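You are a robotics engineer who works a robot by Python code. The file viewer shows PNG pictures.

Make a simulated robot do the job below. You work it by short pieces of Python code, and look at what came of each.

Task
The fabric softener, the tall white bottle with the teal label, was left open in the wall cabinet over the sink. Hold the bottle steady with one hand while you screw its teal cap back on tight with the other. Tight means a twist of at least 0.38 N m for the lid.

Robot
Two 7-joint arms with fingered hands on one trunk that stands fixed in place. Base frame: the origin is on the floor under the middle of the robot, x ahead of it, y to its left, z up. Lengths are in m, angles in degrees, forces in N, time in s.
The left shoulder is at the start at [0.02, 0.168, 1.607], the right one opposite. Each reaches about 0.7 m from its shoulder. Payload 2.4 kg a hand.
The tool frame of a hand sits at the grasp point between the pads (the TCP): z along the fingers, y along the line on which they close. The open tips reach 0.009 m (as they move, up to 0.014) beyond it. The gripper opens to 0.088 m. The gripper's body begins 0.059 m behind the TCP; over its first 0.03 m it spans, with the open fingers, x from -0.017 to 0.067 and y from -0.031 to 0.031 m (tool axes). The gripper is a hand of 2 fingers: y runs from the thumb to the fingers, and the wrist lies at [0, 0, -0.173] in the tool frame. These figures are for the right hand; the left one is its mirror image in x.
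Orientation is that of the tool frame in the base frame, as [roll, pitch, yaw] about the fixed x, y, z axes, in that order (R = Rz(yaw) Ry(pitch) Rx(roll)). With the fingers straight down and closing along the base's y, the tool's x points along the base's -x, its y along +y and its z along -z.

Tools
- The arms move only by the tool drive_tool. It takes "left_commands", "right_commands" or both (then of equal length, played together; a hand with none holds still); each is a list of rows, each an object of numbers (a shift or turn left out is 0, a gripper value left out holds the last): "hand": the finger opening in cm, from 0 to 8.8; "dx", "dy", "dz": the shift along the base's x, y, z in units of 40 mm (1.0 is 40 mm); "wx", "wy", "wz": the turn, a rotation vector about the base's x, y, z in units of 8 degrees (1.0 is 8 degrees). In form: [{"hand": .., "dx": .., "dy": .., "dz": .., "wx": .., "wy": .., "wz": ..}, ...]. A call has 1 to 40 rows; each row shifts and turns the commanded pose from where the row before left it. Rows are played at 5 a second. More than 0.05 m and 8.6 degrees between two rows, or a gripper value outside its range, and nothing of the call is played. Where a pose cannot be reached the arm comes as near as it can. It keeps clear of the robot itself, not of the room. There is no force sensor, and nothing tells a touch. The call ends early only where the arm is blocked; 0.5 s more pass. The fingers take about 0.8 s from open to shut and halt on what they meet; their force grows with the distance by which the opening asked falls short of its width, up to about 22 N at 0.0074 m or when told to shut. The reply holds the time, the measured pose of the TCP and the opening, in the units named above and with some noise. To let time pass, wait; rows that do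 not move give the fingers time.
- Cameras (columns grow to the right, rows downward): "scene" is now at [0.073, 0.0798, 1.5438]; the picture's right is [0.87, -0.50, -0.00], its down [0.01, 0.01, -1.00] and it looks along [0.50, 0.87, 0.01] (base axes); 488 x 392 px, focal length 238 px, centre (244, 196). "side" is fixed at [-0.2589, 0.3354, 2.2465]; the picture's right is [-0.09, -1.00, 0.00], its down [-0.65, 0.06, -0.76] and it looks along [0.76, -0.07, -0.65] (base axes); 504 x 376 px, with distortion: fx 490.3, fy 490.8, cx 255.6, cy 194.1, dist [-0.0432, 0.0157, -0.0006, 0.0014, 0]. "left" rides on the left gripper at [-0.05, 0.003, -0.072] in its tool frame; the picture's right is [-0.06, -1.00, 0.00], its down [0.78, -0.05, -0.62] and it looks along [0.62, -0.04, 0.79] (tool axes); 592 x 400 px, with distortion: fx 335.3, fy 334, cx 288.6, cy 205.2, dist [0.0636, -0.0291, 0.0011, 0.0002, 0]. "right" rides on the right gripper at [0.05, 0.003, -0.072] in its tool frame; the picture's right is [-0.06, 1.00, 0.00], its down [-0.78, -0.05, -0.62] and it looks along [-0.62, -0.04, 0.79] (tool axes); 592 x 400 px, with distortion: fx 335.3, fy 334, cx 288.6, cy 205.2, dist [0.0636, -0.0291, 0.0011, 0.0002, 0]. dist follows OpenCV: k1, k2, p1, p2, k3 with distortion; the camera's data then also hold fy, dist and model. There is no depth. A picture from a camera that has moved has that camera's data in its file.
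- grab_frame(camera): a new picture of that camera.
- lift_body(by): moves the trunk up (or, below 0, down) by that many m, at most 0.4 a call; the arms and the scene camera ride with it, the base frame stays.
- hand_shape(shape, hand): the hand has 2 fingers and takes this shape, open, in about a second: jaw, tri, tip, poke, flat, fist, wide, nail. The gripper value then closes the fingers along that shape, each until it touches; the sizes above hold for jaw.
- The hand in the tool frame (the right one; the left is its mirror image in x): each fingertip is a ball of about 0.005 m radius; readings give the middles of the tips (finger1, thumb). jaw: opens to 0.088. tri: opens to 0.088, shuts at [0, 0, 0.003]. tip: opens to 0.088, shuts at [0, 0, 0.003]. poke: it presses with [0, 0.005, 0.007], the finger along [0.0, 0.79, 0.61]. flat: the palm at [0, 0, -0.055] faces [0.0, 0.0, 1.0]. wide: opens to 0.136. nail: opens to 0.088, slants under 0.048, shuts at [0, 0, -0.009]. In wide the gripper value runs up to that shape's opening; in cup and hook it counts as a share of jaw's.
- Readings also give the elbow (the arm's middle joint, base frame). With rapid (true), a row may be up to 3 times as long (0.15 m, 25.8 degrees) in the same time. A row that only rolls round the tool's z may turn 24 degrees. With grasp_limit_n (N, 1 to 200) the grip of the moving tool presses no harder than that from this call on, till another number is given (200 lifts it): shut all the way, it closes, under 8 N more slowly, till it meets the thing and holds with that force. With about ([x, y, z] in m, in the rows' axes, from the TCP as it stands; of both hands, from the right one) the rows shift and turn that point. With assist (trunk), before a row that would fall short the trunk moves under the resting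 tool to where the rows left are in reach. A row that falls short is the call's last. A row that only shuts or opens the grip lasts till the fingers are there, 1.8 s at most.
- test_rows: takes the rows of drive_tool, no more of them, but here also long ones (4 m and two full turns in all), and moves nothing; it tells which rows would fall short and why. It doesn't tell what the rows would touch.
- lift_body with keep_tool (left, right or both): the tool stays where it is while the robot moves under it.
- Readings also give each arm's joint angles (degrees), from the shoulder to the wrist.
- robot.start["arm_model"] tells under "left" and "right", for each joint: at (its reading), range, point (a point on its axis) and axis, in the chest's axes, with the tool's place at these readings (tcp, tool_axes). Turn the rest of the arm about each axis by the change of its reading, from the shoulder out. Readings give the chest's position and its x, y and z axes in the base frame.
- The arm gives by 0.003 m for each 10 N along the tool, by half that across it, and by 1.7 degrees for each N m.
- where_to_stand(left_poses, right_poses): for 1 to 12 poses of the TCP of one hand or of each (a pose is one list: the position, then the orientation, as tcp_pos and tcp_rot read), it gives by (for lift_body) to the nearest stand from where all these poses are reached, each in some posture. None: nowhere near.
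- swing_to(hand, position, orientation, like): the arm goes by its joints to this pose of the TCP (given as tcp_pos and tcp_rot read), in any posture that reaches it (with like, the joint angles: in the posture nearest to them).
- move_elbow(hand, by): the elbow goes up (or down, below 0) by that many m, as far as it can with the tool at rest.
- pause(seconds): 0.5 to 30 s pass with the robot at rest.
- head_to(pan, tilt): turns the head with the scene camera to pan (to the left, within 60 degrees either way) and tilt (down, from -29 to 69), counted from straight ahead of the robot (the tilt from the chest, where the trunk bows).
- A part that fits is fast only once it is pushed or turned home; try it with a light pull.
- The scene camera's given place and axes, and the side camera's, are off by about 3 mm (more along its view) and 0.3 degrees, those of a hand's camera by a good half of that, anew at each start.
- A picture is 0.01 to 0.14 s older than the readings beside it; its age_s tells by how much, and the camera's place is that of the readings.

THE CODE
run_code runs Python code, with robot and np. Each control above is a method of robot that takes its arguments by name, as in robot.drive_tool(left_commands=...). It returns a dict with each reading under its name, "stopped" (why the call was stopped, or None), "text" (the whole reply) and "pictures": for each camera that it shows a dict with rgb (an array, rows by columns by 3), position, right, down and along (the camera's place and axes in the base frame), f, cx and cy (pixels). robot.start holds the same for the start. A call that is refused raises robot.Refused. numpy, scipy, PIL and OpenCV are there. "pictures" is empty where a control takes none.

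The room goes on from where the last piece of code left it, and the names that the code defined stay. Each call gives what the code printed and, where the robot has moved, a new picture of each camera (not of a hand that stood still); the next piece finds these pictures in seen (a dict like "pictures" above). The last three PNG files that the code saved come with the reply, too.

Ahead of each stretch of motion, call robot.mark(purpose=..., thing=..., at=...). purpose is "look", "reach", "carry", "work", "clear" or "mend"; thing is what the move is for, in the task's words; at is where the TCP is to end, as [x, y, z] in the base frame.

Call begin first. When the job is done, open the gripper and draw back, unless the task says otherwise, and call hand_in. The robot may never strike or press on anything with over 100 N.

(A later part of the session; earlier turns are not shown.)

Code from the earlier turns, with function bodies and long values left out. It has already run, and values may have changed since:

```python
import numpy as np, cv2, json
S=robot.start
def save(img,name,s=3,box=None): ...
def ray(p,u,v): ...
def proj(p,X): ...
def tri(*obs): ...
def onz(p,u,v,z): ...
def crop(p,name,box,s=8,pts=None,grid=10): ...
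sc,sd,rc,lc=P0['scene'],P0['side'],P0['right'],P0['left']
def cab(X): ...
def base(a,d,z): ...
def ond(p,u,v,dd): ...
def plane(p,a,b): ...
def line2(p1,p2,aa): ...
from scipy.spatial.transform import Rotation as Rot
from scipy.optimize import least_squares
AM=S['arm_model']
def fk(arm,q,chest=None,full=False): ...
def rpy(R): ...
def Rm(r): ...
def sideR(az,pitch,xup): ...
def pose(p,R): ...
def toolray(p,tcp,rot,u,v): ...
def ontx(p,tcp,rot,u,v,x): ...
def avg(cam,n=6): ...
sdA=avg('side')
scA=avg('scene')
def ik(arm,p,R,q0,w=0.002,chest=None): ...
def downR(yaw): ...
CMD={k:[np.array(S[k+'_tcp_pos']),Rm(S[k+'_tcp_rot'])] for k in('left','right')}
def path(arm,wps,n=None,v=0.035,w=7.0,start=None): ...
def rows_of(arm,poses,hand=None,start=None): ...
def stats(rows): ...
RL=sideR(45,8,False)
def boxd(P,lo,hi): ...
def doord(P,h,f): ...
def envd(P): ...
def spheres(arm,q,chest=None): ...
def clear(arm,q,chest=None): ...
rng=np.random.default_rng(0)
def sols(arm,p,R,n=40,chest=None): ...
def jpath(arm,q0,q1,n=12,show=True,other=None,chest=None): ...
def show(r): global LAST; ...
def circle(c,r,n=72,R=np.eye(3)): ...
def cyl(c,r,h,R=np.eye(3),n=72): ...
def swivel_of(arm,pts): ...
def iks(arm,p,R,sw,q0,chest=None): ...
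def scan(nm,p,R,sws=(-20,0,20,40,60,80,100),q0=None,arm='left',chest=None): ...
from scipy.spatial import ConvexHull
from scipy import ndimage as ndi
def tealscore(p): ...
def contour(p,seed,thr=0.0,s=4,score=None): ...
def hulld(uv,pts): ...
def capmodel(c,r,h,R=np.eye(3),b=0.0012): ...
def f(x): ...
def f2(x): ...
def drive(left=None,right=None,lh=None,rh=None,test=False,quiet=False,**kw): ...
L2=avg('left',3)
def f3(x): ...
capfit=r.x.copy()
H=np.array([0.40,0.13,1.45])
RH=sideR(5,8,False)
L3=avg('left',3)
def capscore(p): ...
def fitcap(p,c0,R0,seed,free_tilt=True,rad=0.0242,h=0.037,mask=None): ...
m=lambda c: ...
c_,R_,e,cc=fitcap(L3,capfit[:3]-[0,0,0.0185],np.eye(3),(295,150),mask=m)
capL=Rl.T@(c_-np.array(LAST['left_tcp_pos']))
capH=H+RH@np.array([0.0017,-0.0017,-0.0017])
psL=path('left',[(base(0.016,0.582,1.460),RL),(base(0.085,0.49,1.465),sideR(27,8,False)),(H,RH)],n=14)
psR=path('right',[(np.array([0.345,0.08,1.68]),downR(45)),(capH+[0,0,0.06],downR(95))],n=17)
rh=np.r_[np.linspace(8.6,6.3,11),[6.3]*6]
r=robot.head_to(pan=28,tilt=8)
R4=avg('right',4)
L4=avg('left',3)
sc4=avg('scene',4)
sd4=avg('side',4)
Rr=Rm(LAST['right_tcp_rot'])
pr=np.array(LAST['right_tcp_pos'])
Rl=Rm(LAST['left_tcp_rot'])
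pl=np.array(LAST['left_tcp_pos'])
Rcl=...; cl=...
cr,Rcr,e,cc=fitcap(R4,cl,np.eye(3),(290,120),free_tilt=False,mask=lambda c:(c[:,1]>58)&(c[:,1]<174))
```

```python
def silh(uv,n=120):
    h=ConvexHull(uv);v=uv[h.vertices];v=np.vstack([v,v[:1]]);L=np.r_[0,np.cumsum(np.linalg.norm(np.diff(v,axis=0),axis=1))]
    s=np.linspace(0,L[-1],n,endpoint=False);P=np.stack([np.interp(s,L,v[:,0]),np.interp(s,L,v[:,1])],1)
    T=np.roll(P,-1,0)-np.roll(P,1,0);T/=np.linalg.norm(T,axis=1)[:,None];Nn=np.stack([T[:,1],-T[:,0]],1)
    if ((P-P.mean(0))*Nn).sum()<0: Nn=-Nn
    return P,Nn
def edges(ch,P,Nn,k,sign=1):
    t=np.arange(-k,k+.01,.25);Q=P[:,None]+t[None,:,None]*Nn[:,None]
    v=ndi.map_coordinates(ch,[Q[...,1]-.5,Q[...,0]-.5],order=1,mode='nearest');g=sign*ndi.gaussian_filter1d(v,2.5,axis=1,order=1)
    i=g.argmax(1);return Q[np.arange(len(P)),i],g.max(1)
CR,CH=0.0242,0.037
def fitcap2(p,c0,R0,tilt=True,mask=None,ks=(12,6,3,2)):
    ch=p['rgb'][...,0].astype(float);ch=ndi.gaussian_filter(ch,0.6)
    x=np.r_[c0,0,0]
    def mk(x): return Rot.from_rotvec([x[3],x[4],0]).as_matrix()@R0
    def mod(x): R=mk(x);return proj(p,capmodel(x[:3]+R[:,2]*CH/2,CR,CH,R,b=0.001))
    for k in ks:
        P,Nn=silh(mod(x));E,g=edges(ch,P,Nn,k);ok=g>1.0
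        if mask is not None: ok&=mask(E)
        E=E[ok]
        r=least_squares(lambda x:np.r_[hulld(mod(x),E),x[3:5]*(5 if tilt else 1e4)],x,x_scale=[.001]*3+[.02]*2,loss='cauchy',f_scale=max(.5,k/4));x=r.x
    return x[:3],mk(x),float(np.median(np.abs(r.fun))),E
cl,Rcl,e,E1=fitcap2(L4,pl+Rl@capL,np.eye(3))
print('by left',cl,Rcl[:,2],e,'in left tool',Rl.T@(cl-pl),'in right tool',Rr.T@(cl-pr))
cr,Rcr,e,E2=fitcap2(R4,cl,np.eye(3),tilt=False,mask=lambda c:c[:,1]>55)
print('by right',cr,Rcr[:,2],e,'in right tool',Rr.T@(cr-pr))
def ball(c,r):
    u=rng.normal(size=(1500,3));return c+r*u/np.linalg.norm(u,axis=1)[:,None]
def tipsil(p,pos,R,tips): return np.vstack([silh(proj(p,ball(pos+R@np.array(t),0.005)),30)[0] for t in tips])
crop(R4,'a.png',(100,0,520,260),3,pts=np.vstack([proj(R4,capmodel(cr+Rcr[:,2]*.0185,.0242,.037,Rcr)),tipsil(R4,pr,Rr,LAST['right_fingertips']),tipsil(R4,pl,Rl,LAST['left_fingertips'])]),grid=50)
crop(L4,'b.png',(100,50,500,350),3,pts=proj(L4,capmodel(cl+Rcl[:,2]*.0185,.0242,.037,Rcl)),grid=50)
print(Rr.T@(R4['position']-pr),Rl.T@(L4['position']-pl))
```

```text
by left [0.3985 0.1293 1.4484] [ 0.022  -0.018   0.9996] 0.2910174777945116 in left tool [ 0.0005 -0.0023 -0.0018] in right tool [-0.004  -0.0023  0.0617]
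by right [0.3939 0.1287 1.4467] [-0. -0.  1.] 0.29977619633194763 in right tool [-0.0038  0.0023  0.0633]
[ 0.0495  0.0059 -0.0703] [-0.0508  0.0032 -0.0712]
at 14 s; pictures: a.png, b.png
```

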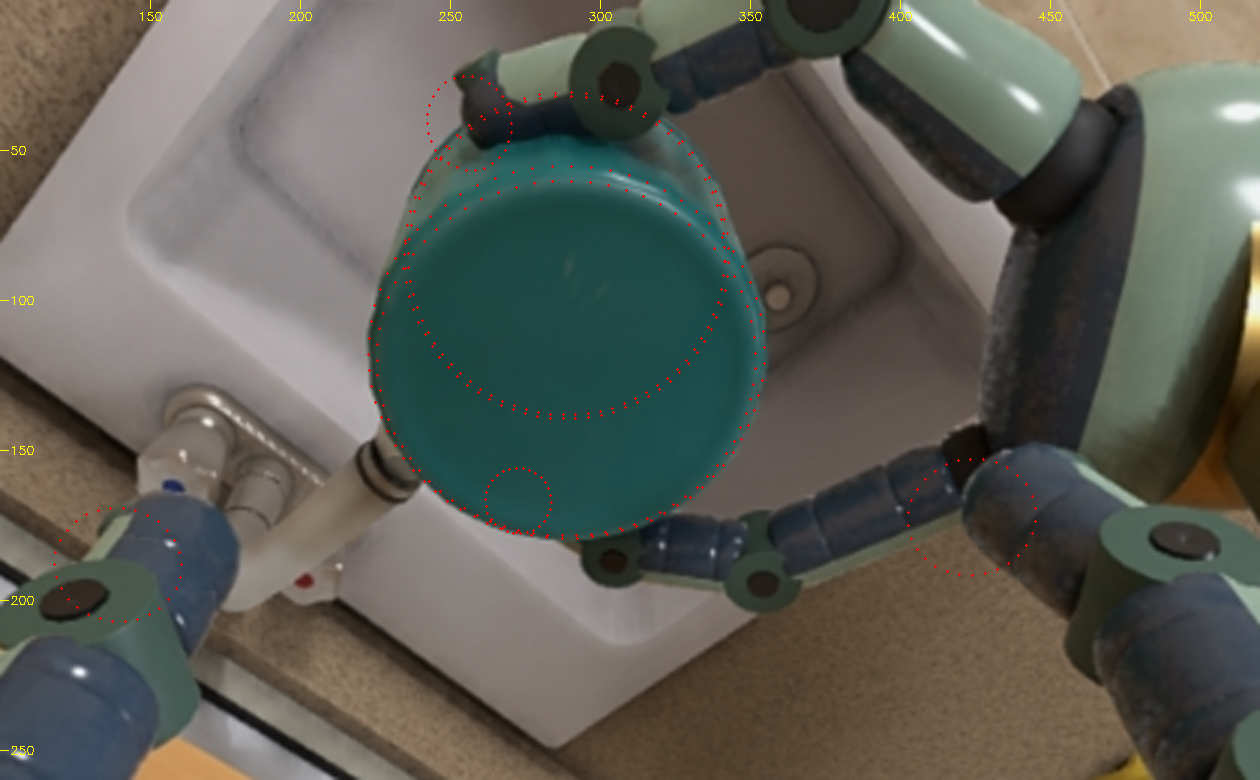

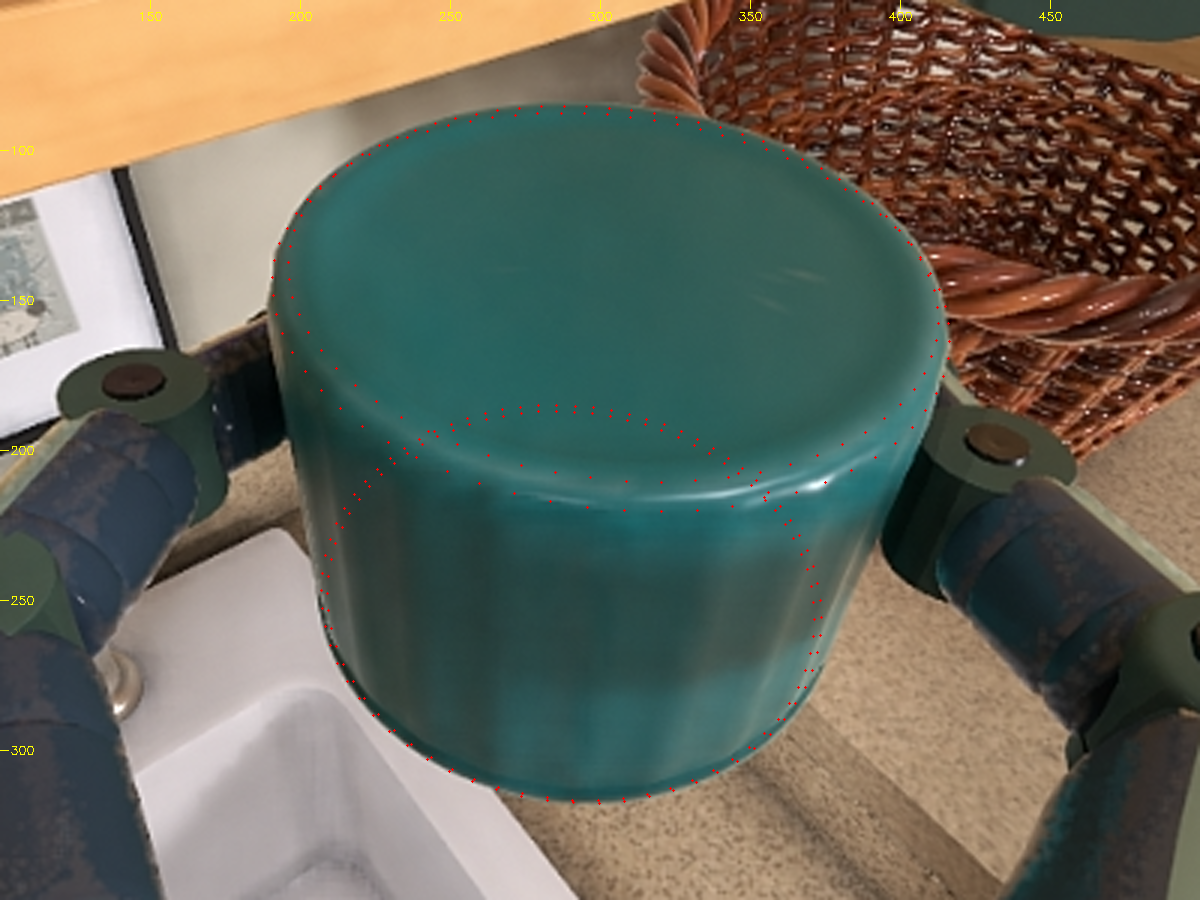

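```python
MOUNT={}
R0r=Rm(S['right_tcp_rot']);R0l=Rm(S['left_tcp_rot'])
ax_r=np.mean([[Rr.T@R4[k] for k in('right','down','along')],[R0r.T@rc[k] for k in('right','down','along')]],0)
print(ax_r,[Rr.T@R4[k] for k in('right','down','along')])
MOUNT['right']=(np.array([0.0492,0.0009,-0.0708]),ax_r)
def mounted(p,arm,pos,R):
    q=dict(p);t,ax=MOUNT[arm];q['position']=pos+R@t
    q['right'],q['down'],q['along']=[R@a for a in ax];return q
def tcp(arm,r=None):
    r=LAST if r is None else r;return np.array(r[arm+'_tcp_pos']),Rm(r[arm+'_tcp_rot'])
sh=Rr@np.array([-0.004,-0.0022,0.058]);print(sh)
p0,R0=CMD['right']
robot.mark(purpose='reach',thing='teal cap',at=[float(x) for x in pr+sh])
ps=path('right',[(p0+sh*[.9,.9,.4],R0),(p0+sh,R0)],v=0.015)
r=drive(right=ps)
R5=mounted(avg('right',3),'right',*tcp('right'));pr,Rr=tcp('right')
cr,Rcr,e,E2=fitcap2(R5,cl,np.eye(3),tilt=False);print(cr,e,'in right tool',Rr.T@(cr-pr))
crop(R5,'a.png',(100,0,520,300),3,pts=np.vstack([proj(R5,capmodel(cr+Rcr[:,2]*.0185,.0242,.037,Rcr)),tipsil(R5,pr,Rr,LAST['right_fingertips'])]),grid=50)
```

```text
[[-0.0624  0.9981  0.0023]
 [-0.7839 -0.0476 -0.6191]
 [-0.6177 -0.0404  0.7853]] [array([-0.0629,  0.998 ,  0.0018]), array([-0.7849, -0.0484, -0.6177]), array([-0.6164, -0.0404,  0.7863])]
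[ 0.0018  0.0046 -0.058 ]
t 15.9 stopped None
left cab [0.19   0.376  1.4486] err mm [ 0.2  1.5 -1.4] rot err [0.24 0.12 0.18] w 0.0409 [20.1, 40.7, -48.5, 135.4, 148.9, 76.1, -23.4]
right cab [0.1899 0.3736 1.45  ] err mm [-1.6 -2.8 -0.6] rot err [ 0.41 -0.07 -0.1 ] w 0.0626 [104.0, -10.7, -108.0, 61.3, -67.7, 78.8, 62.7]
chest [0.0046, 0.0027, 1.6066]
[0.3984 0.1291 1.4485] 0.6236140556715668 in right tool [0.0008 0.0001 0.0015]
at 16 s; pictures: scene, right, side, a.png
```

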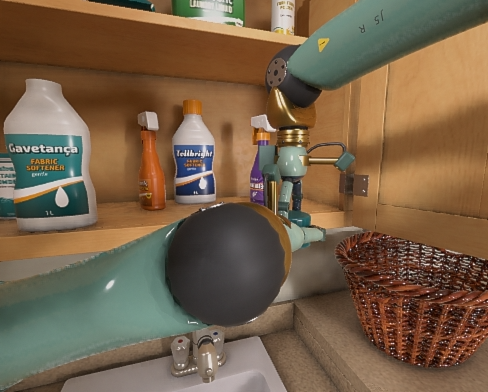

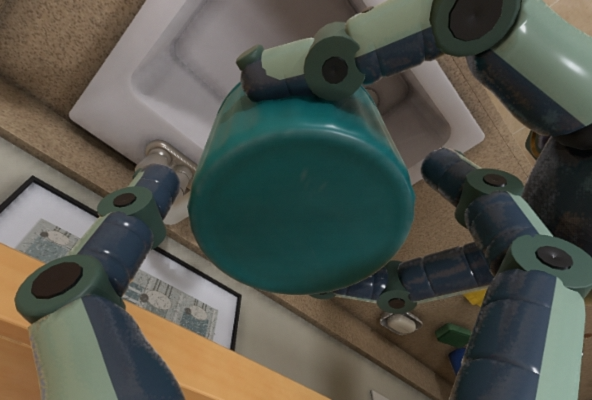

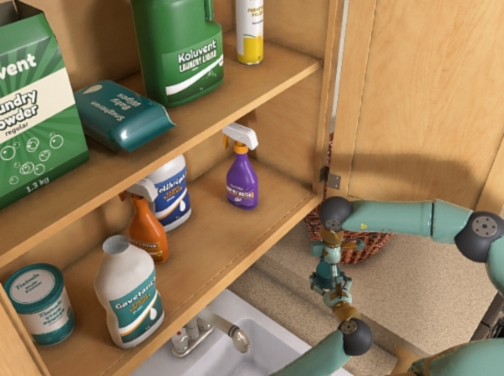

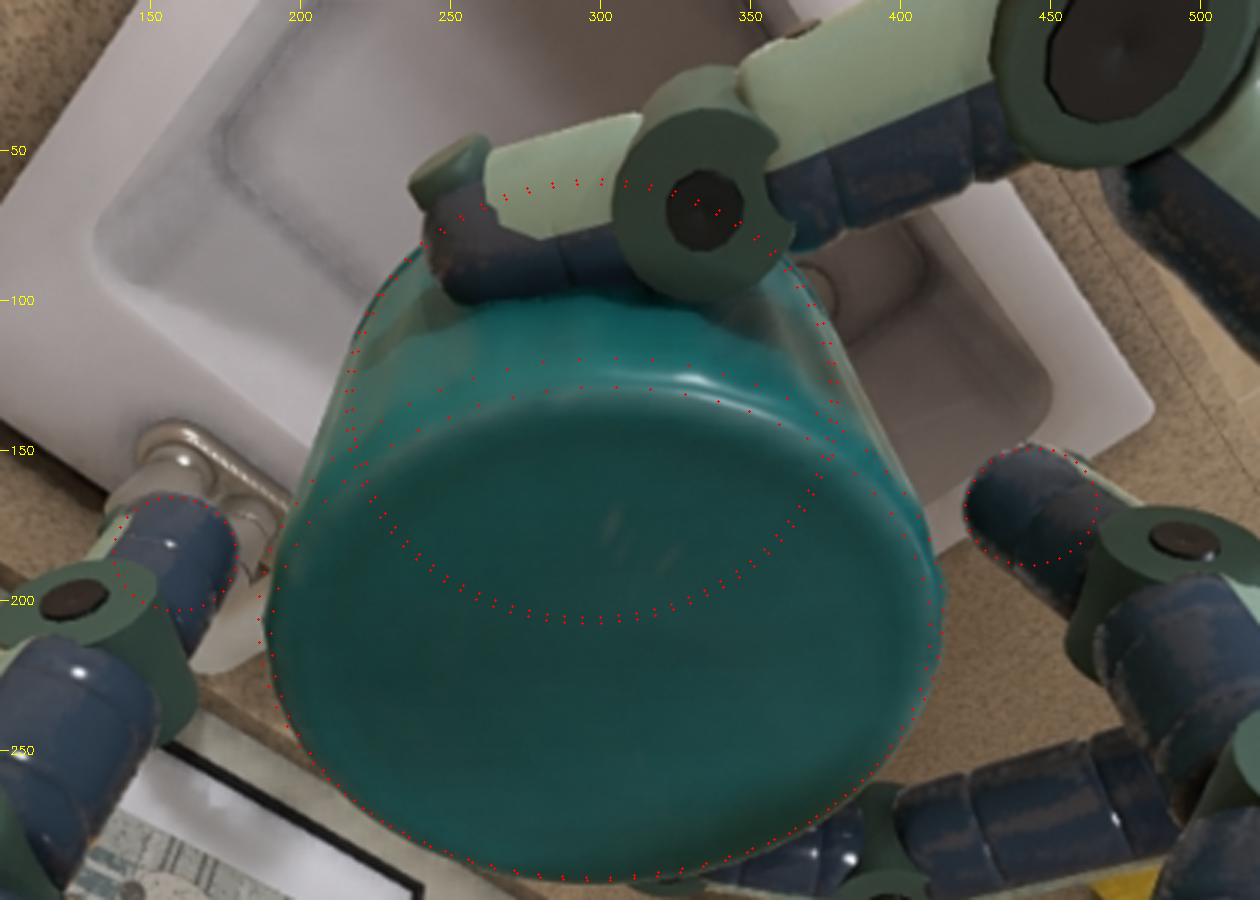

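```python
r=drive(right=[tuple(CMD['right'])],rh=0,grasp_limit_n=14)
print(r['right_fingertips'],r['left_fingertips'])
R6=mounted(avg('right',3),'right',*tcp('right'));pr,Rr=tcp('right')
cr,Rcr,e,E2=fitcap2(R6,cr,np.eye(3),tilt=False,mask=lambda c:(c[:,1]>205)|((c[:,1]>95)&(c[:,1]<135)));print(cr,e,'in right tool',Rr.T@(cr-pr))
crop(R6,'a.png',(100,0,520,300),3,pts=np.vstack([proj(R6,capmodel(cr+Rcr[:,2]*.0185,.0242,.037,Rcr)),tipsil(R6,pr,Rr,LAST['right_fingertips'])]),grid=50)
save(avg('left',2)['rgb'],'b.png',2)
```

```text
t 17.4 stopped None
left cab [0.1899 0.3758 1.4486] err mm [ 0.   1.5 -1.4] rot err [0.25 0.02 0.18] w 0.0409 [20.1, 40.7, -48.5, 135.4, 148.9, 76.2, -23.5]
right cab [0.1899 0.3743 1.4488] err mm [-1.  -2.3 -1.8] rot err [ 0.41 -0.07 -0.1 ] w 0.0457 [103.9, -10.8, -108.0, 61.0, -67.7, 78.9, 62.5]
chest [0.0046, 0.0028, 1.6066]
[[-0.0001, 0.0288, 0.0034], [-0.0001, -0.0269, 0.003]] [[-0.0005, 0.0247, 0.0026], [-0.0003, -0.0278, 0.0034]]
[0.3979 0.1296 1.4474] 0.42668899630359647 in right tool [0.0007 0.0012 0.0014]
at 17 s; pictures: scene, right, side, a.png, b.png
```

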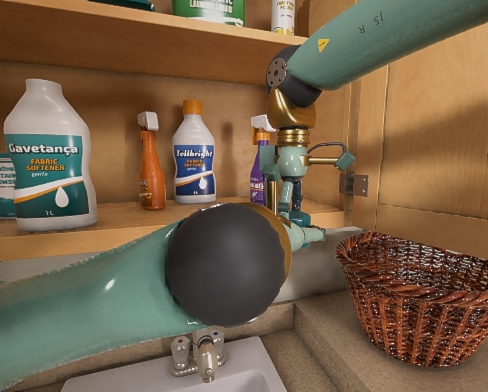

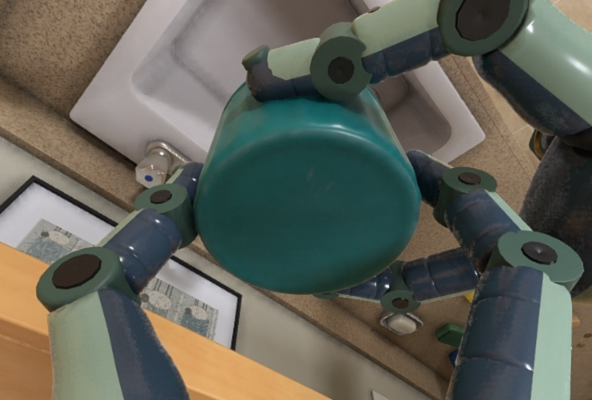

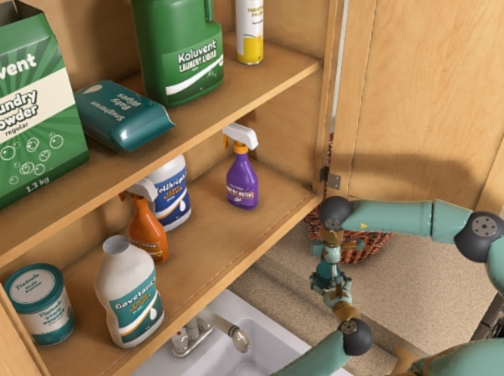

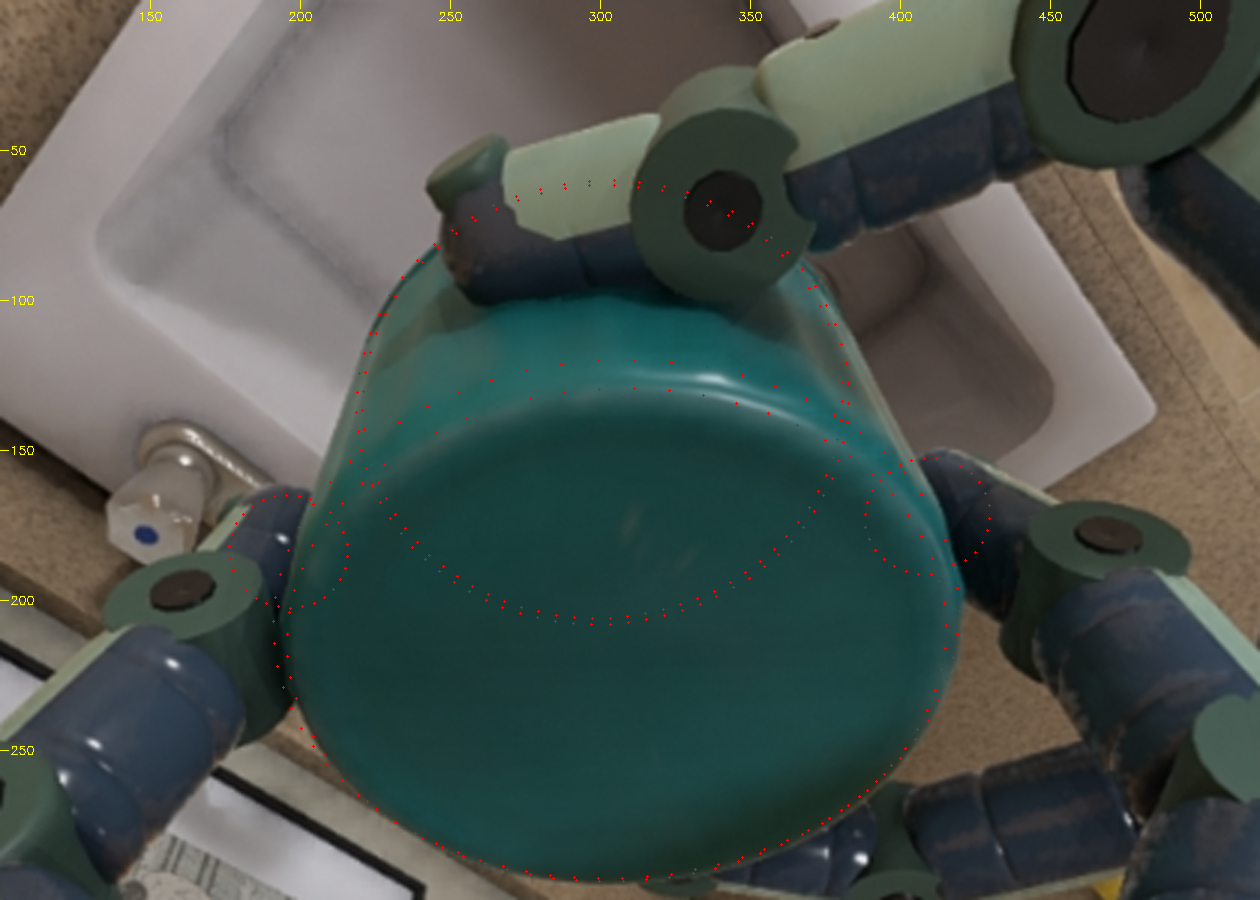

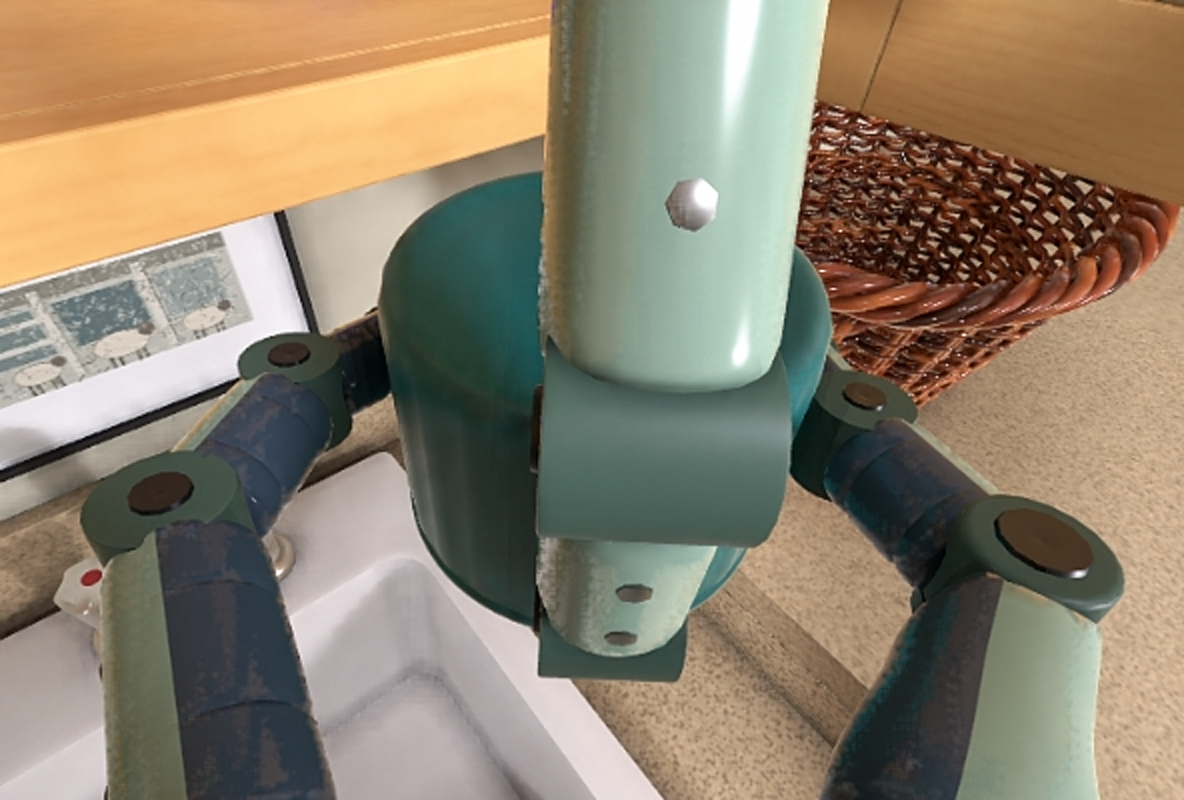

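```python
robot.mark(purpose='clear',thing='teal cap',at=[float(x) for x in H])
r=robot.hand_shape(shape='wide',hand='left');show(r);print(r['left_fingertips'],r['right_fingertips'])
RB=sideR(47,-6,False)
preB=base(-0.137,0.52,1.508)
Bp=np.array([0.38,0.11,1.40]);RBp=sideR(5,-6,False)
hover=np.array([0.38,0.11,1.60])
pR,_=CMD['right']
psL=path('left',[(H+[-0.016,0.0,-0.012],sideR(5,7,False)),(np.array([0.365,0.24,1.452]),sideR(20,2,False)),(base(-0.05,0.485,1.485),sideR(35,-3,False)),(preB,RB)],n=17,v=0.03)
psL=[tuple(CMD['left'])]*1+psL
psR=path('right',[(pR+[0.006,0,0.06],downR(112)),(hover,downR(200))],n=18,v=0.02)
drive(left=psL,right=psR,test=True)
ql=LAST['left_joint angles'];qr=LAST['right_joint angles']
for i in range(18):
    ql,e1=ik('left',*psL[i],ql);qr,e2=ik('right',*psR[i],qr)
    pl_,Rl_=psL[i];tips=[pl_+Rl_@np.array([0,s*.073,-.014]) for s in(1,-1)]
    print(ql.round(0),qr.round(0),round(e1+e2,1),(psR[i][0]-pl_).round(3),[cab(t).round(3) for t in tips])
```

```text
t 18.3 stopped None
left cab [0.1903 0.3758 1.4487] err mm [ 0.3  1.2 -1.3] rot err [0.24 0.12 0.18] w 0.1361 [20.1, 40.6, -48.5, 135.3, 148.9, 76.2, -23.5]
right cab [0.1896 0.3742 1.4487] err mm [-1.3 -2.2 -1.9] rot err [ 0.4   0.03 -0.1 ] w 0.0423 [103.9, -10.8, -108.0, 61.0, -67.7, 78.9, 62.6]
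chest [0.0046, 0.0028, 1.6066]
[[0.0003, 0.0714, -0.0107], [0.0001, -0.071, -0.0119]] [[0.0007, 0.027, 0.0029], [0.0006, -0.026, 0.0029]]
{'left_commands': (18, np.float64(0.03027682657347034), np.float64(3.679902267397872)), 'right_commands': (18, np.float64(0.021974513859469108), np.float64(6.99392))}
every row is in reach
left fingertips at the last pose, as now bent (base frame): [[0.211, 0.505, 1.507], [0.315, 0.407, 1.507]]
right fingertips at the last pose, as now bent (base frame): [[0.387, 0.083, 1.596], [0.369, 0.132, 1.596]]
[ 20.  41. -48. 135. 149.  75. -23.] [ 103.  -13. -108.   57.  -67.   81.   59.] 0.0 [0.001 0.003 0.005] [array([0.126, 0.411, 1.452]), array([0.238, 0.317, 1.452])]
[ 19.  41. -49. 135. 147.  75. -22.] [ 105.  -13. -107.   55.  -67.   82.   55.] 0.0 [0.007 0.004 0.023] [array([0.123, 0.407, 1.448]), array([0.235, 0.313, 1.448])]
[ 16.  42. -50. 136. 143.  75. -20.] [ 106.  -13. -105.   53.  -66.   85.   48.] 0.0 [0.021 0.002 0.053] [array([0.114, 0.4  , 1.44 ]), array([0.226, 0.306, 1.44 ])]
[ 14.  44. -49. 137. 140.  77. -18.] [ 108.  -14. -103.   51.  -66.   88.   41.] 0.0 [ 0.03  -0.016  0.069] [array([0.093, 0.403, 1.441]), array([0.211, 0.316, 1.441])]
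[ 12.  47. -46. 138. 139.  78. -15.] [ 109.  -14. -102.   50.  -66.   90.   34.] 0.0 [ 0.034 -0.042  0.077] [array([0.071, 0.415, 1.444]), array([0.193, 0.336, 1.443])]
[  9.  52. -43. 139. 139.  79. -12.] [ 109.  -14. -101.   48.  -66.   91.   27.] 0.0 [ 0.035 -0.073  0.084] [array([0.047, 0.431, 1.448]), array([0.174, 0.359, 1.447])]
[  7.  57. -40. 139. 139.  80.  -8.] [ 110.  -15. -100.   47.  -66.   93.   19.] 0.0 [ 0.038 -0.102  0.09 ] [array([0.022, 0.444, 1.452]), array([0.154, 0.38 , 1.451])]
[  4.  61. -37. 140. 139.  81.  -3.] [111. -15. -98.  47. -66.  94.  12.] 0.0 [ 0.045 -0.127  0.096] [array([-0.001,  0.452,  1.456]), array([0.133, 0.395, 1.456])]
[  0.  67. -34. 141. 140.  83.   1.] [112. -15. -97.  46. -66.  96.   5.] 0.0 [ 0.053 -0.152  0.1  ] [array([-0.025,  0.459,  1.461]), array([0.112, 0.408, 1.46 ])]
[ -4.  74. -32. 141. 141.  85.   8.] [113. -14. -96.  46. -66.  97.  -2.] 0.0 [ 0.061 -0.177  0.103] [array([-0.049,  0.466,  1.466]), array([0.09 , 0.421, 1.466])]
[ -7.  82. -31. 142. 142.  89.  16.] [113. -14. -95.  46. -66.  98.  -9.] 0.0 [ 0.07  -0.202  0.105] [array([-0.074,  0.471,  1.472]), array([0.067, 0.433, 1.472])]
[ -9.  91. -33. 142. 144.  93.  25.] [114. -13. -94.  47. -66.  99. -15.] 0.0 [ 0.078 -0.228  0.106] [array([-0.098,  0.477,  1.478]), array([0.045, 0.445, 1.478])]
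[ -8.  98. -37. 142. 146.  95.  34.] [114. -13. -93.  48. -67.  99. -21.] 0.0 [ 0.086 -0.253  0.105] [array([-0.122,  0.483,  1.484]), array([0.022, 0.457, 1.484])]
[ -7. 104. -41. 141. 149.  97.  40.] [115. -12. -92.  50. -67. 100. -27.] 0.0 [ 0.092 -0.28   0.104] [array([-0.145,  0.489,  1.49 ]), array([-0.   ,  0.471,  1.489])]
[ -5. 109. -45. 139. 151.  98.  46.] [115. -10. -91.  52. -67. 100. -33.] 0.0 [ 0.099 -0.306  0.101] [array([-0.168,  0.494,  1.496]), array([-0.023,  0.484,  1.495])]
[ -4. 112. -49. 138. 154.  98.  51.] [115.  -9. -90.  55. -67. 100. -39.] 0.0 [ 0.105 -0.333  0.097] [array([-0.191,  0.499,  1.502]), array([-0.045,  0.498,  1.501])]
[ -3. 114. -51. 137. 155.  98.  53.] [115.  -8. -90.  57. -67. 100. -42.] 0.0 [ 0.108 -0.349  0.093] [array([-0.205,  0.502,  1.505]), array([-0.059,  0.506,  1.505])]
[ -3. 115. -51. 136. 155.  98.  54.] [115.  -8. -90.  57. -67. 100. -43.] 0.0 [ 0.109 -0.355  0.092] [array([-0.209,  0.504,  1.507]), array([-0.064,  0.509,  1.507])]
at 18 s; pictures: scene, right, left, side
```

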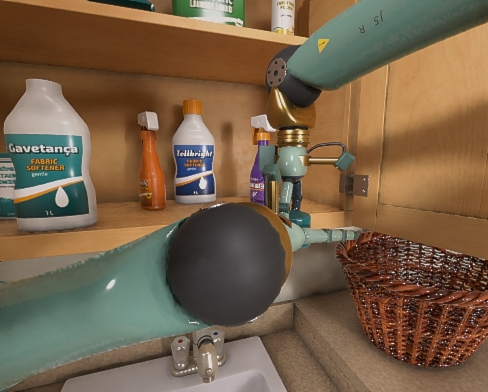

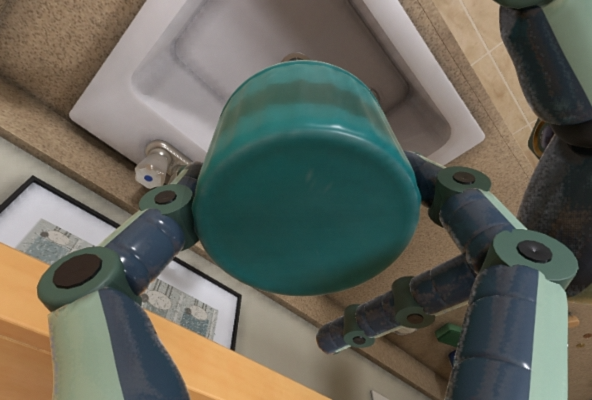

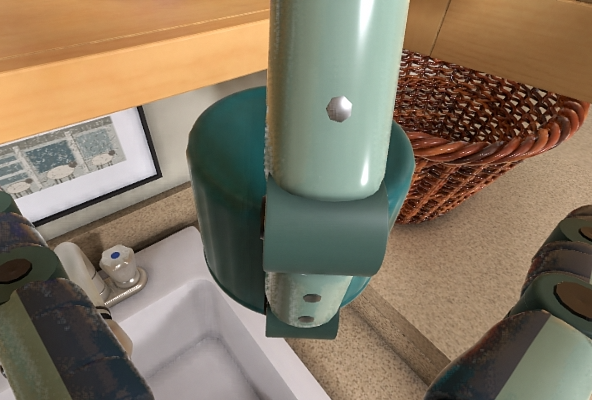

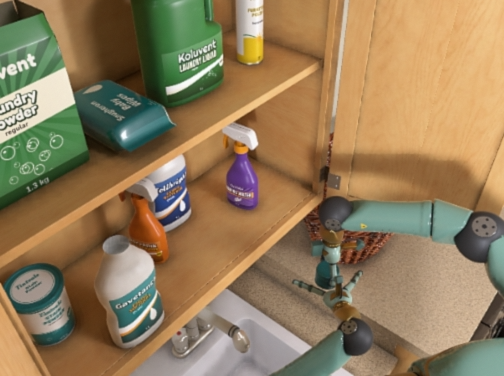

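```python
def simq(arm,ps,q):
    out=[];em=0
    for p,R in ps:
        q,e=ik(arm,p,R,q);out.append(q);em=max(em,e)
    return np.array(out),em
rgL=np.array(AM['left']['range'])
for nm,(w2,w3,RB_) in dict(
  a=((np.array([0.375,0.24,1.445]),sideR(10,-4,False)),(base(-0.05,0.49,1.475),sideR(25,-8,False)),sideR(46,-8,False)),
  b=((np.array([0.375,0.24,1.44]),sideR(25,-8,False)),(base(-0.05,0.49,1.465),sideR(42,-12,False)),sideR(46,-8,False)),
  c=((np.array([0.38,0.24,1.44]),sideR(18,-10,False)),(base(-0.05,0.50,1.465),sideR(33,-14,False)),sideR(46,-10,False)),
  d=((np.array([0.38,0.24,1.43]),sideR(18,-10,False)),(base(-0.07,0.495,1.44),sideR(36,-14,False)),sideR(46,-10,False)),
  ).items():
    ps=path('left',[(H+[-0.012,0.0,-0.014],sideR(5,5,False)),w2,w3,(base(-0.138,0.53,1.503),RB_)],n=17,v=0.03)
    ps2=path('left',[(base(-0.14,0.592,1.51),RB_)],start=ps[-1])
    ps3=path('left',[(base(-0.135,0.58,1.528),RB_),(base(-0.03,0.49,1.525),sideR(32,-10,False)),(base(0.09,0.42,1.42),sideR(16,-10,False)),(Bp,sideR(5,-10,False))],start=ps2[-1])
    Q,em=simq('left',ps+ps2+ps3,LAST['left_joint angles'])
    print(nm,round(em,2),Q[16].round(0),Q[16+len(ps2)].round(0),Q[-1].round(0),'margin',np.minimum(Q-rgL[:,0],rgL[:,1]-Q).min(0).round(0))
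```

```text
a 0.0 [ -2. 112. -52. 133. 152.  96.  54.] [ -1. 109. -45. 119. 155.  83.  53.] [ 13.  37. -60. 119. 109.  68.   2.] margin [ 57.  33.  87.   2.   7.  19. 118.]
b 0.0 [ -8. 114. -48. 133. 153.  98.  57.] [ -8. 112. -42. 119. 156.  84.  56.] [ 10.  36. -56. 119. 108.  65.   1.] margin [ 51.  31.  91.   2.   6.  12. 115.]
c 0.0 [ -6. 112. -49. 132. 151.  99.  55.] [ -6. 109. -43. 118. 153.  85.  54.] [ 11.  36. -57. 119. 109.  67.   1.] margin [ 54.  33.  90.   2.   8.  15. 117.]
d 0.0 [ -9. 112. -48. 132. 151. 100.  56.] [ -8. 110. -41. 118. 154.  86.  56.] [ 10.  36. -56. 119. 108.  66.   1.] margin [ 50.  32.  91.   2.   8.  14. 116.]
at 18 s; pictures: none, as the robot has not moved
```

```python
RB=sideR(46,-7,False);preB=base(-0.139,0.525,1.503)
psL=[tuple(CMD['left'])]+path('left',[(H+[-0.012,0.0,-0.014],sideR(5,6,False)),(np.array([0.382,0.24,1.447]),sideR(17,-3,False)),(base(-0.05,0.502,1.475),sideR(33,-7,False)),(preB,RB)],n=17,v=0.03)
psR=path('right',[(pR+[0.006,0,0.06],downR(112)),(hover,downR(205))],n=18,v=0.02)
drive(left=psL,right=psR,test=True)
robot.mark(purpose='reach',thing='fabric softener bottle',at=[float(x) for x in base(-0.14,0.592,1.51)])
r=drive(left=psL,right=psR)
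print(r['left_elbow'],r['right_elbow'])
```

```text
{'left_commands': (18, np.float64(0.03206063488828629), np.float64(3.6204122514431973)), 'right_commands': (18, np.float64(0.022892183011674533), np.float64(7.3144))}
every row is in reach
left fingertips at the last pose, as now bent (base frame): [[0.214, 0.511, 1.502], [0.316, 0.412, 1.502]]
right fingertips at the last pose, as now bent (base frame): [[0.389, 0.083, 1.596], [0.367, 0.131, 1.596]]
t 22.3 stopped None
left cab [-0.1386  0.5254  1.5036] err mm [ 0.6 -0.   0.6] rot err [-0.25  0.18 -0.3 ] w 0.1361 [-8.3, 115.8, -49.1, 135.0, 154.2, 98.6, 57.7]
right cab [0.1914 0.3429 1.5995] err mm [-2.2 -2.9 -0.5] rot err [ 0.19  0.53 -0.2 ] w 0.0422 [114.8, -5.8, -89.5, 60.4, -66.9, 100.1, -46.4]
chest [0.0049, 0.0024, 1.6064]
[0.0532, 0.4184, 1.7027] [0.2618, -0.1136, 1.7202]
at 22 s; pictures: scene, right, left, side
```

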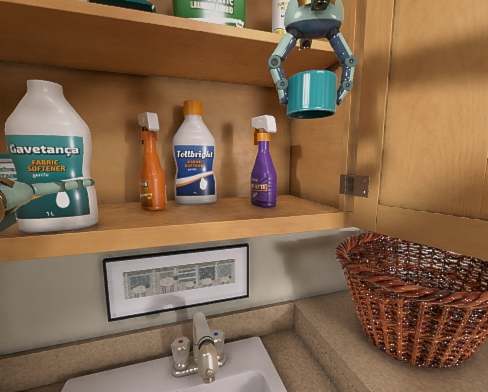

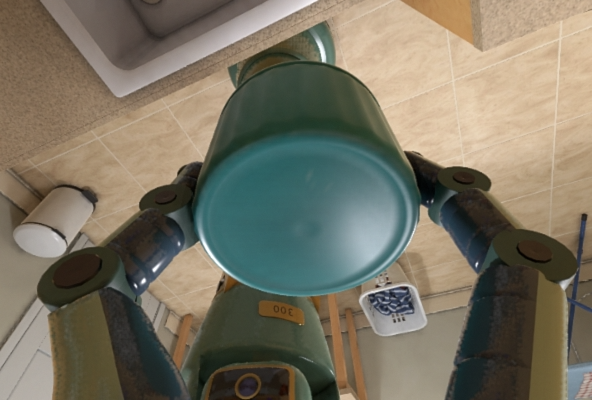

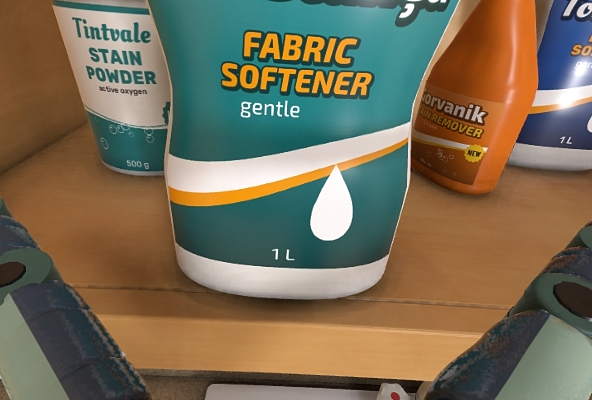

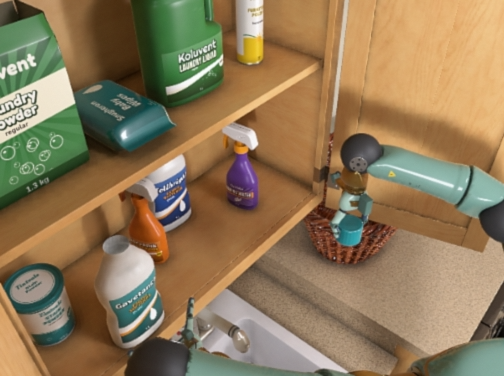

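```python
L7=avg('left',3);sc7=avg('scene',5);sd7=avg('side',4);r7=LAST
pl,Rl=tcp('left');print(Rl.T@(L7['position']-pl))
crop(L7,'a.png',(120,0,500,330),3,grid=20)
crop(sc7,'b.png',(255,0,375,130),8)
crop(sc7,'c.png',(0,70,120,245),6)
```

```text
[-0.049   0.0023 -0.0713]
at 22 s; pictures: a.png, b.png, c.png
```

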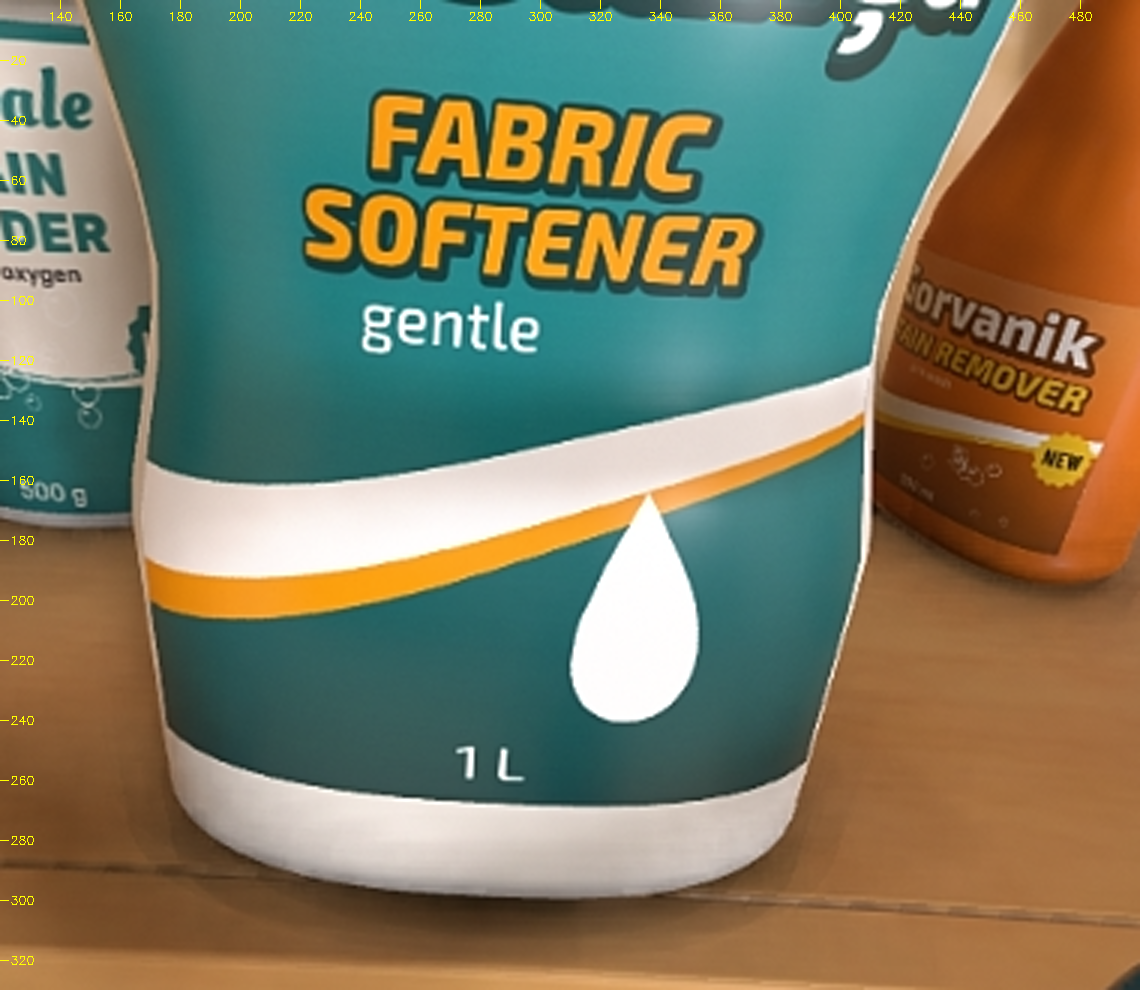

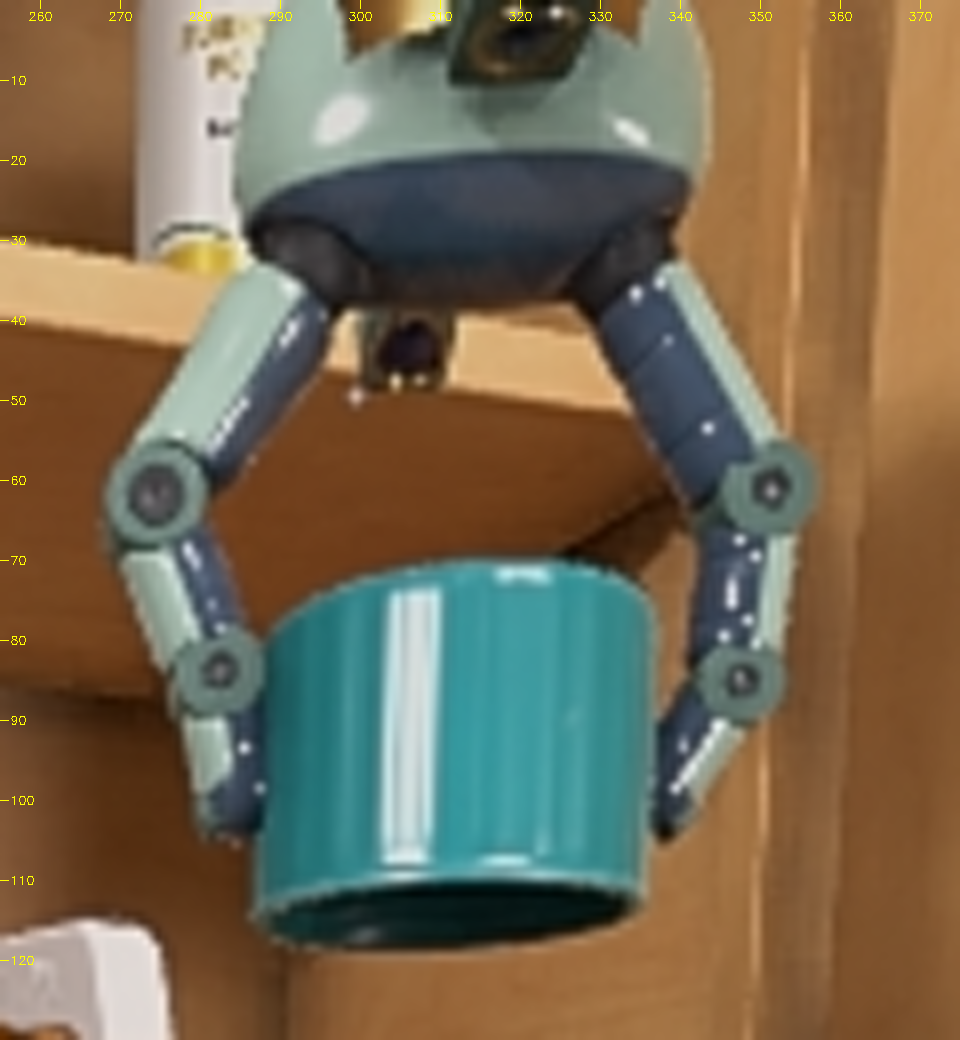

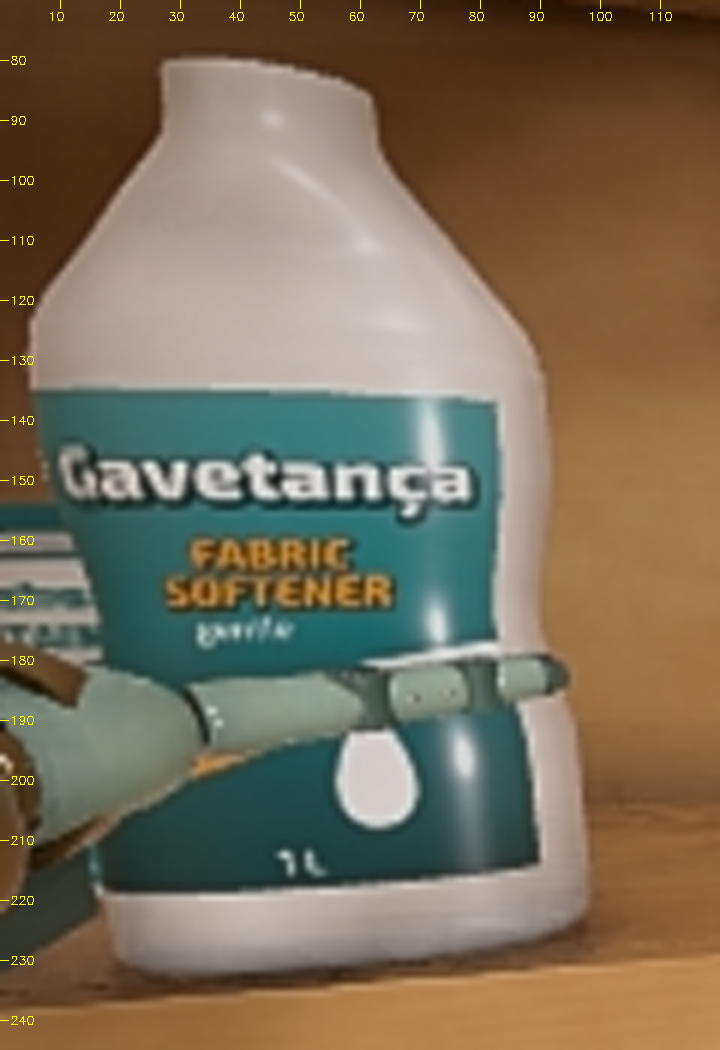

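```python
def cv_(pts,u0,v0,s): return np.array(pts,float)/s+[u0,v0]
OB=[(L7,cv_([(88,0),(110,90),(135,170),(150,260),(145,370),(133,490),(135,540),(152,660),(172,800),(200,838),(300,877),(420,894),(560,899),(680,890),(760,862),(792,820),(830,700),(868,560),(874,480),(873,380),(885,300),(925,200),(975,100),(1020,20)],120,0,3),0.4),
(scA,cv_([(337,135),(335,175),(285,260),(225,355),(210,420),(213,520),(215,800),(215,1000),(505,135),(505,175),(560,270),(620,350),(635,420),(633,540),(612,670),(620,750),(638,830),(640,1000),(430,1056),(300,1049),(570,1050),(420,111)],190,130,8),1),
(sc7,cv_([(162,75),(162,140),(100,228),(35,300),(32,390),(45,480),(75,560),(95,640),(105,920),(125,965),(200,978),(400,962),(560,935),(590,890),(583,780),(543,600),(552,460),(545,380),(520,325),(450,245),(380,150),(373,105),(250,62)],0,70,6),1),
(sdA,cv_([(195,270),(160,380),(112,500),(125,580),(165,660),(210,720),(213,820),(245,930),(290,990),(360,1026),(450,1000),(560,920),(660,820),(678,760),(660,660),(640,590),(608,540),(608,430),(590,320),(540,255),(460,220),(183,210),(310,118),(235,140),(375,140)],80,220,8),1)]
def rings(s):
    W,D,Ww,Dw,zw,hw,zs_,zn,Ht,rn,n=s
    zz=np.r_[0,0.003,0.008,0.03,zw+hw*np.linspace(-1,1,9),zs_-0.012,zs_,zs_+(zn-zs_)*np.array([.12,.5,.9]),zn,Ht];out=[]
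    t=np.linspace(0,2*np.pi,40,endpoint=False)
    for z in zz:
        k=0.5*(1+np.cos(np.pi*np.clip((z-zw)/hw,-1,1)));w=W+(Ww-W)*k;d=D+(Dw-D)*k;nn=n
        if z<0.008: e=0.006*(1-z/0.008)**2;w-=e;d-=e
        if z>=zs_: u=np.clip((z-zs_)/(zn-zs_),0,1);w=W+(rn-W)*u;d=D+(rn-D)*u;nn=n+(2-n)*u;
        if abs(z-zs_)<1e-9: w-=0.0015
        out.append(np.stack([w*np.sign(np.cos(t))*abs(np.cos(t))**(2/nn),d*np.sign(np.sin(t))*abs(np.sin(t))**(2/nn),z+0*t],1))
    return np.array(out)
def bres(p,pts,RG,pos,R):
    uv=proj(p,(RG.reshape(-1,3)@R.T+pos)).reshape(len(RG),-1,2)
    return np.min([hulld(np.vstack([uv[i],uv[i+1]]),pts) for i in range(len(RG)-1)],0)
def Rz(a): return Rot.from_euler('z',a,degrees=True).as_matrix()
def fb(x):
    RG=rings(x[4:15]);pos=base(*x[:3]);R=Rz(-45+x[3]);res=[]
    for i,(p,pts,w) in enumerate(OB):
        off=x[15+3*i:18+3*i];res+= [w*bres(p,pts,RG,pos+off,R),off/(0.0015 if i==0 else 0.003)*0.7]
    return np.concatenate(res)
x0=np.r_[-0.14,0.592,1.418,0,0.056,0.032,0.049,0.03,0.093,0.04,0.168,0.222,0.239,0.022,2.6,np.zeros(12)]
xs=np.r_[[.001]*3,1,[.001]*10,.1,[.001]*12]
r=least_squares(fb,x0,x_scale=xs,loss='soft_l1',max_nfev=25);xb=r.x
print(xb[:4],xb[4:15],xb[15:].reshape(4,3),np.std(r.fun))
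RG=rings(xb[4:15]);bot0=base(*xb[:3]);Rb0=Rz(-45+xb[3])
crop(L7,'a.png',(120,0,500,330),3,grid=20,pts=proj(L7,RG.reshape(-1,3)@Rb0.T+bot0+xb[15:18]))
crop(sdA,'b.png',(80,220,220,360),7,pts=proj(sdA,RG.reshape(-1,3)@Rb0.T+bot0+xb[24:27]))
```

```text
[-0.1389  0.5944  1.417   0.1995] [0.0567 0.035  0.0499 0.0298 0.0962 0.0396 0.1687 0.2254 0.2353 0.0208
 2.7214] [[ 0.0051  0.0014 -0.0032]
 [-0.0009 -0.0002  0.0022]
 [-0.0028  0.0005  0.0003]
 [ 0.0001 -0.0012  0.0006]] 0.6209358329100154
at 22 s; pictures: a.png, b.png
```

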